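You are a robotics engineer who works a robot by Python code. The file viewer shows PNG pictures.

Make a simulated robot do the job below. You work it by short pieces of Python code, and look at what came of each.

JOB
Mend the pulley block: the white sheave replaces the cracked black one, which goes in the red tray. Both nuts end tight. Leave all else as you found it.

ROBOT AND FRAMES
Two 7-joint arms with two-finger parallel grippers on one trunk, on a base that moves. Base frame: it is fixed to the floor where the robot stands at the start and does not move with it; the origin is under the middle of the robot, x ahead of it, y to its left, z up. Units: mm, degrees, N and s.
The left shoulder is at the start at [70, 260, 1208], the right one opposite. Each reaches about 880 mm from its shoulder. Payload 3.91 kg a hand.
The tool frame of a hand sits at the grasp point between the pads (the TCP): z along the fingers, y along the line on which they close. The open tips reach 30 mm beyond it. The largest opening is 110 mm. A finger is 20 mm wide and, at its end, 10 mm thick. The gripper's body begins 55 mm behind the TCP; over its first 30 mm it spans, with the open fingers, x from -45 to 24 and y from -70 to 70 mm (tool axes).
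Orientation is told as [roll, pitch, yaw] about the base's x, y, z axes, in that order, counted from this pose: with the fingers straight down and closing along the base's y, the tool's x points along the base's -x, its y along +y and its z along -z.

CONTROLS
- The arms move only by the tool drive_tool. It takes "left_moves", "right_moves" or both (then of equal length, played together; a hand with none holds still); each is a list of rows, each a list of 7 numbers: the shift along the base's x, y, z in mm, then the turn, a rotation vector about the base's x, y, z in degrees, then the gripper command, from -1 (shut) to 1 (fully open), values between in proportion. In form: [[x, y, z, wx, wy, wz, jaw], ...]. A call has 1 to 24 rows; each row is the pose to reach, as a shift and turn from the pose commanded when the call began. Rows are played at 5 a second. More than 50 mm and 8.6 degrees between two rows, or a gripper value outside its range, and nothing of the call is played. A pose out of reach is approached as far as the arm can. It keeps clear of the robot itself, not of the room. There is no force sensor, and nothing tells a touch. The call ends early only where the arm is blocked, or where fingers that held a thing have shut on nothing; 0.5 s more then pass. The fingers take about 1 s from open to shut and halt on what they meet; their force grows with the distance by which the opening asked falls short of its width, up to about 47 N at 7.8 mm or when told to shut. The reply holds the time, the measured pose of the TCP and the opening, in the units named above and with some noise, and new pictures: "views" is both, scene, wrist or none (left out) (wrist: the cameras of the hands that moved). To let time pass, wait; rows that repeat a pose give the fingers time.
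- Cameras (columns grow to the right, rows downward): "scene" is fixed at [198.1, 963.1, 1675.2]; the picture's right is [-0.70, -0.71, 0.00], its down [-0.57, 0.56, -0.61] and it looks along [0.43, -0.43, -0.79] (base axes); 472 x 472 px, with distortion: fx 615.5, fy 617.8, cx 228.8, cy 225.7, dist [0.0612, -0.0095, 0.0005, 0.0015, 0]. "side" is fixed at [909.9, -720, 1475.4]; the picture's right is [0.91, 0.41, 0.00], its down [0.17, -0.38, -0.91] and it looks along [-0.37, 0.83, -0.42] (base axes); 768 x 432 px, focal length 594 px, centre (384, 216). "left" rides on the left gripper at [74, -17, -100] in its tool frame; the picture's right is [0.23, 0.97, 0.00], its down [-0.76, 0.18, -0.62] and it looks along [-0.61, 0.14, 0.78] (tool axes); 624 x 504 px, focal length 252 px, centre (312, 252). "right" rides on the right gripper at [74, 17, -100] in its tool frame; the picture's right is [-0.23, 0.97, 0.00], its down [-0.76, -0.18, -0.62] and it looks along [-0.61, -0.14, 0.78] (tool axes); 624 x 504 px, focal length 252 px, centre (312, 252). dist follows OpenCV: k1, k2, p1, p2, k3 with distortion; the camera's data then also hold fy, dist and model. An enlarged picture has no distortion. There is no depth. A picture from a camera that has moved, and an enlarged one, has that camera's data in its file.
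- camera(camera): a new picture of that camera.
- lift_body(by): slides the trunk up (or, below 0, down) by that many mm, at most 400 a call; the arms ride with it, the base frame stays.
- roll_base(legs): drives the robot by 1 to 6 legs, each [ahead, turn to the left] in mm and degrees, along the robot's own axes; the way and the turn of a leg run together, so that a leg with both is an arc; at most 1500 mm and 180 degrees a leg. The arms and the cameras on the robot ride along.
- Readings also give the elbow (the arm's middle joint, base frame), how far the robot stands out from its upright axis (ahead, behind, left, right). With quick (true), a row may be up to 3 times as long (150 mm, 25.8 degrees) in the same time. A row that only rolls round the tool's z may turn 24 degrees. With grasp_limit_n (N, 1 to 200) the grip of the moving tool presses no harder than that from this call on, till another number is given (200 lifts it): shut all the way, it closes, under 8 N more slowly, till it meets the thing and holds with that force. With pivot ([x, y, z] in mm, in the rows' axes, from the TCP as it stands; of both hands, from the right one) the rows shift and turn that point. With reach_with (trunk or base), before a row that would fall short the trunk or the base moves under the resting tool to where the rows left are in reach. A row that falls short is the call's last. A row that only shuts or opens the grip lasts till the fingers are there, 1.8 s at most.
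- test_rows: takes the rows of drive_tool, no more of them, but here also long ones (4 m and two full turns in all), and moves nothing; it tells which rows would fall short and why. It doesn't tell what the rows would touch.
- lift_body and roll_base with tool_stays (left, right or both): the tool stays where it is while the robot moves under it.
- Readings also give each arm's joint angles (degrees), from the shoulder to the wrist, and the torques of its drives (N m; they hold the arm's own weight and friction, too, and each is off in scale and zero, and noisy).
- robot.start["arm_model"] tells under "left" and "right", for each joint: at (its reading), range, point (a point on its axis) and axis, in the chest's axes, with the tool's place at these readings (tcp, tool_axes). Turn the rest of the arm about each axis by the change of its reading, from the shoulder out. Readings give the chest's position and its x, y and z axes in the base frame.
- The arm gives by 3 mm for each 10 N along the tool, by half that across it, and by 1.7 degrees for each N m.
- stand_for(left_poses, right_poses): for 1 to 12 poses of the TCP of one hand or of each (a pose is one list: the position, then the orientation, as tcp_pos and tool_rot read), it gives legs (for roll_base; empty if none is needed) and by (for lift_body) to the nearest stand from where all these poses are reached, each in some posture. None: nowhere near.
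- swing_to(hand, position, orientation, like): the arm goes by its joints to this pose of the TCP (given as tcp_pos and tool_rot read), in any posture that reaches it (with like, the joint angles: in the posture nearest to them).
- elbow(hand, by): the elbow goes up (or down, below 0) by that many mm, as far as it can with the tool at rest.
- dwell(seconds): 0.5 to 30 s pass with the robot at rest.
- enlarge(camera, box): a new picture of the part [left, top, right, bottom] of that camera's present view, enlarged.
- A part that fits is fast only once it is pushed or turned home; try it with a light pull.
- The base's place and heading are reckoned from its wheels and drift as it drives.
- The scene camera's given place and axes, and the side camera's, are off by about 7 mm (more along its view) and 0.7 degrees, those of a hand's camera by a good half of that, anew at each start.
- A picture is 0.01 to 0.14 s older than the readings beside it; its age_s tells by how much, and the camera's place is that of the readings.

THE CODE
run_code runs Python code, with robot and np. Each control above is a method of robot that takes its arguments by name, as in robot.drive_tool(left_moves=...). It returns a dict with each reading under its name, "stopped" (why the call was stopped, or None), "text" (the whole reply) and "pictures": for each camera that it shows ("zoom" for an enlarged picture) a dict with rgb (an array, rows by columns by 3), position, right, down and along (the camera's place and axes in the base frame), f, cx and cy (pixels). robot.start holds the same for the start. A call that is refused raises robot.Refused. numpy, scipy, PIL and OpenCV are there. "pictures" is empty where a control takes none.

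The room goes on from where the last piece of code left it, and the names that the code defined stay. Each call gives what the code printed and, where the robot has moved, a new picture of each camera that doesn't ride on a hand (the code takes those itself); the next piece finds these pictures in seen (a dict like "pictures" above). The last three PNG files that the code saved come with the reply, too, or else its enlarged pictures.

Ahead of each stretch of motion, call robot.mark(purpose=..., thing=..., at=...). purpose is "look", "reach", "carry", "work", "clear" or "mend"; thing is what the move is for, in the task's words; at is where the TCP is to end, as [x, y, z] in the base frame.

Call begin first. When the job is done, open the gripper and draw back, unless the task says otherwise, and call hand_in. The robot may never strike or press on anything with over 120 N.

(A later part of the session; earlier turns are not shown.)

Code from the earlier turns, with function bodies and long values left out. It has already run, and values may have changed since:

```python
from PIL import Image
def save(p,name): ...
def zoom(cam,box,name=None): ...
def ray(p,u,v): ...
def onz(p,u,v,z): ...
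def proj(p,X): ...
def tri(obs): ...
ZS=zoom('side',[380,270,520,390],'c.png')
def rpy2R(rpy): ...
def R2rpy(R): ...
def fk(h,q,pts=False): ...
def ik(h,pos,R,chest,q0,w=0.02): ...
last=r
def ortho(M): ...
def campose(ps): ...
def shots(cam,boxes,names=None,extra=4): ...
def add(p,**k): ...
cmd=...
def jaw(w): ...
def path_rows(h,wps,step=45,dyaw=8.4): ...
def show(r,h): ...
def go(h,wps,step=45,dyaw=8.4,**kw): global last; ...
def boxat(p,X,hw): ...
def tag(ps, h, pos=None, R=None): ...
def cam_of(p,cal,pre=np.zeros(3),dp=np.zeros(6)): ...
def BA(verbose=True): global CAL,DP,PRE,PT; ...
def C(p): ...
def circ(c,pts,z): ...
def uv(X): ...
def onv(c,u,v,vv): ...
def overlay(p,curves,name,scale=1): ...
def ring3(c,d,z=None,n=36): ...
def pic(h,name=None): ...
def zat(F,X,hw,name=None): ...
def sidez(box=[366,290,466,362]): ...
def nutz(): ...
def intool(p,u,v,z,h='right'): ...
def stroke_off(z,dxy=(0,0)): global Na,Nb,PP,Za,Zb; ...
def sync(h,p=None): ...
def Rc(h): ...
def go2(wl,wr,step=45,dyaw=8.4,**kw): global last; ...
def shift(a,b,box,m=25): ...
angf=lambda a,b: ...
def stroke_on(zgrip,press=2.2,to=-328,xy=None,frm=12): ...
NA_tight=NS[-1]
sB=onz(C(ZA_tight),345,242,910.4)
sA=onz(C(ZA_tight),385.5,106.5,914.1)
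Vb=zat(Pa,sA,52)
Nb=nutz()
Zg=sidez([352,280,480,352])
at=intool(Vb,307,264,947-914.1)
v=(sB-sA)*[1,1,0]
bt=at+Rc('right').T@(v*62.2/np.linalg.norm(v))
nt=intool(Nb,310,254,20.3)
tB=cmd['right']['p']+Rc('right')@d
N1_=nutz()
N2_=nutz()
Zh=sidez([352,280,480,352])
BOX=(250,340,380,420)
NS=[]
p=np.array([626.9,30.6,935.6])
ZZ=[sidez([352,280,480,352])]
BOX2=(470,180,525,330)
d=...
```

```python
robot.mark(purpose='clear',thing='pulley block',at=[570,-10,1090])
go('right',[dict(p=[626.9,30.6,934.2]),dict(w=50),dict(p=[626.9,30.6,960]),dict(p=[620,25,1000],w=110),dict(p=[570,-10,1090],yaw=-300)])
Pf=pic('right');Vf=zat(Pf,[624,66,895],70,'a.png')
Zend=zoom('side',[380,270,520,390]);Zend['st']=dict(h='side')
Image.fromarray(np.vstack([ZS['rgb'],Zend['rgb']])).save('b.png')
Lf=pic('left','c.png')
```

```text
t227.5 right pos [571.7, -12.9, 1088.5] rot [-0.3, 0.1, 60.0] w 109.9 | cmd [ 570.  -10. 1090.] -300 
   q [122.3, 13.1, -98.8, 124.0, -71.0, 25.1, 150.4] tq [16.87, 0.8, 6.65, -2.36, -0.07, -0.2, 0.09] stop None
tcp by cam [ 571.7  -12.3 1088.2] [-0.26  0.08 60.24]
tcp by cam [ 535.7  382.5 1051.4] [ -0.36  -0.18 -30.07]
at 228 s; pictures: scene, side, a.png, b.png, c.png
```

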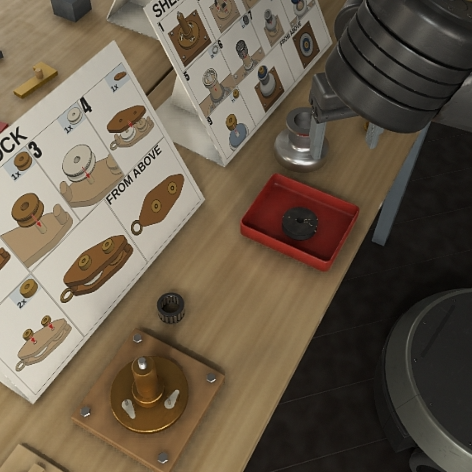

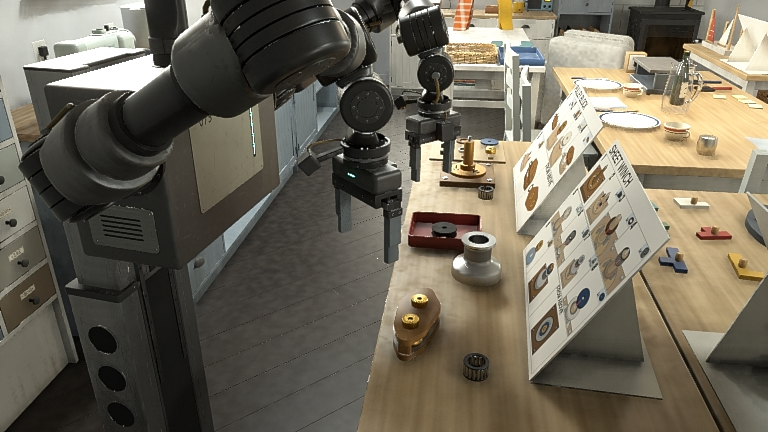

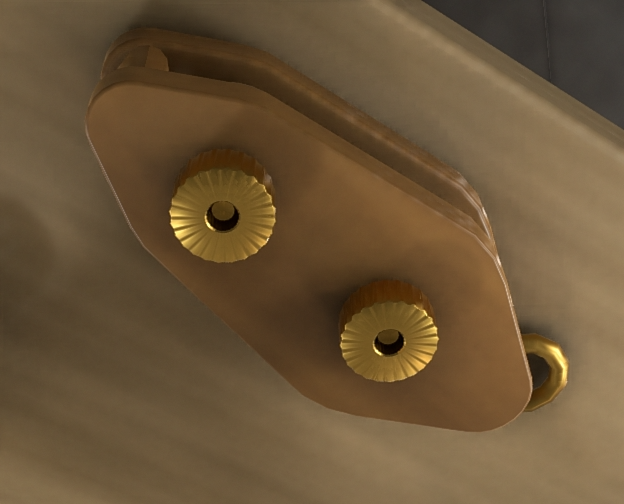

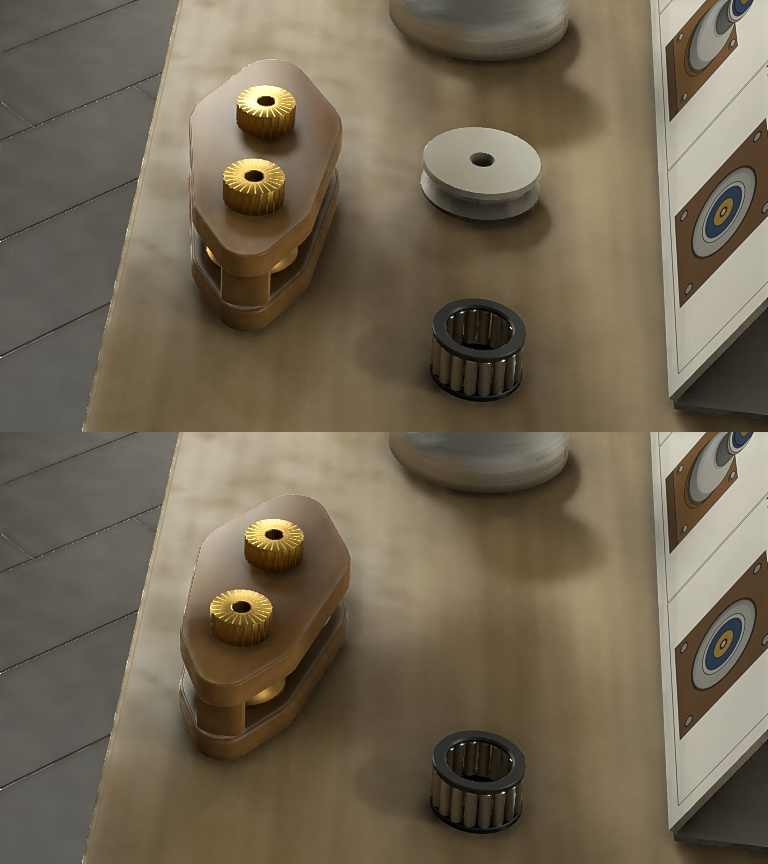

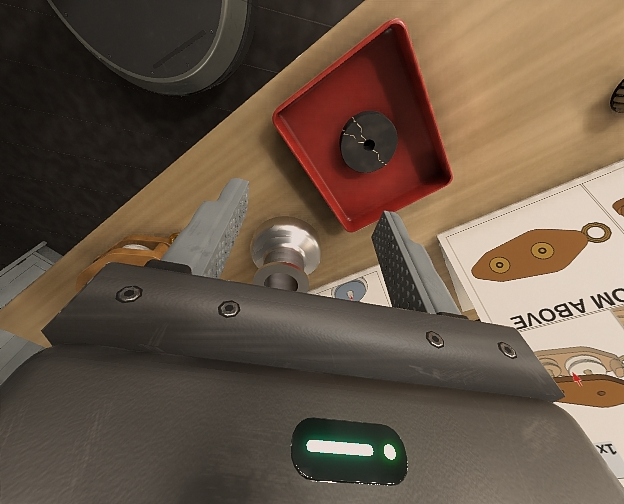

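```python
fa=tri([(C(Zend),274,102.5),(C(Vf),389,342.5)]);fb=tri([(C(Zend),241,175),(C(Vf),222,216.5)]);print(fa,fb,PT['A'],PT['B'])
print('turn',angf(fa[0],fb[0])-angf(PT['A'],PT['B']),'shift',(fa[0]+fb[0]-PT['A']-PT['B'])/2)
zoom('left',[70,205,190,302],'a.png');
```

```text
(array([620.06600599,  93.32986039, 913.82223586]), [0.6, 0.6]) (array([627.31684372,  31.59729419, 913.71234488]), [0.6, 0.6]) [615.86268408  91.57186424 914.06593493] [632.62733615  31.85241018 914.20712226]
turn -8.981658697962175 shift [-0.55358526  0.75144008 -0.36923822]
at 228 s; pictures: a.png
```

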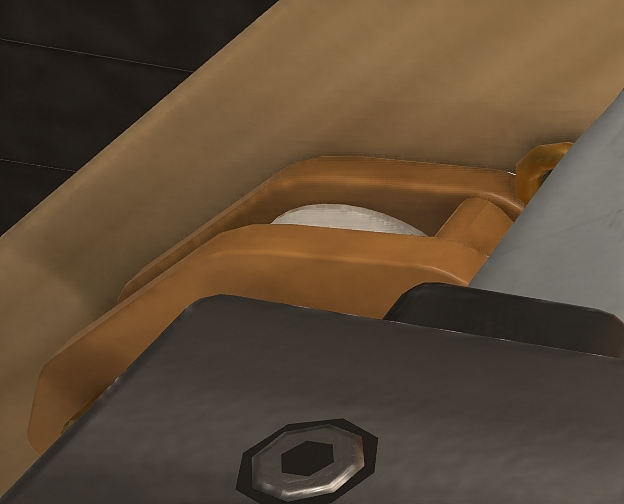

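Request:
hand_in()

```text
Handed in.
```

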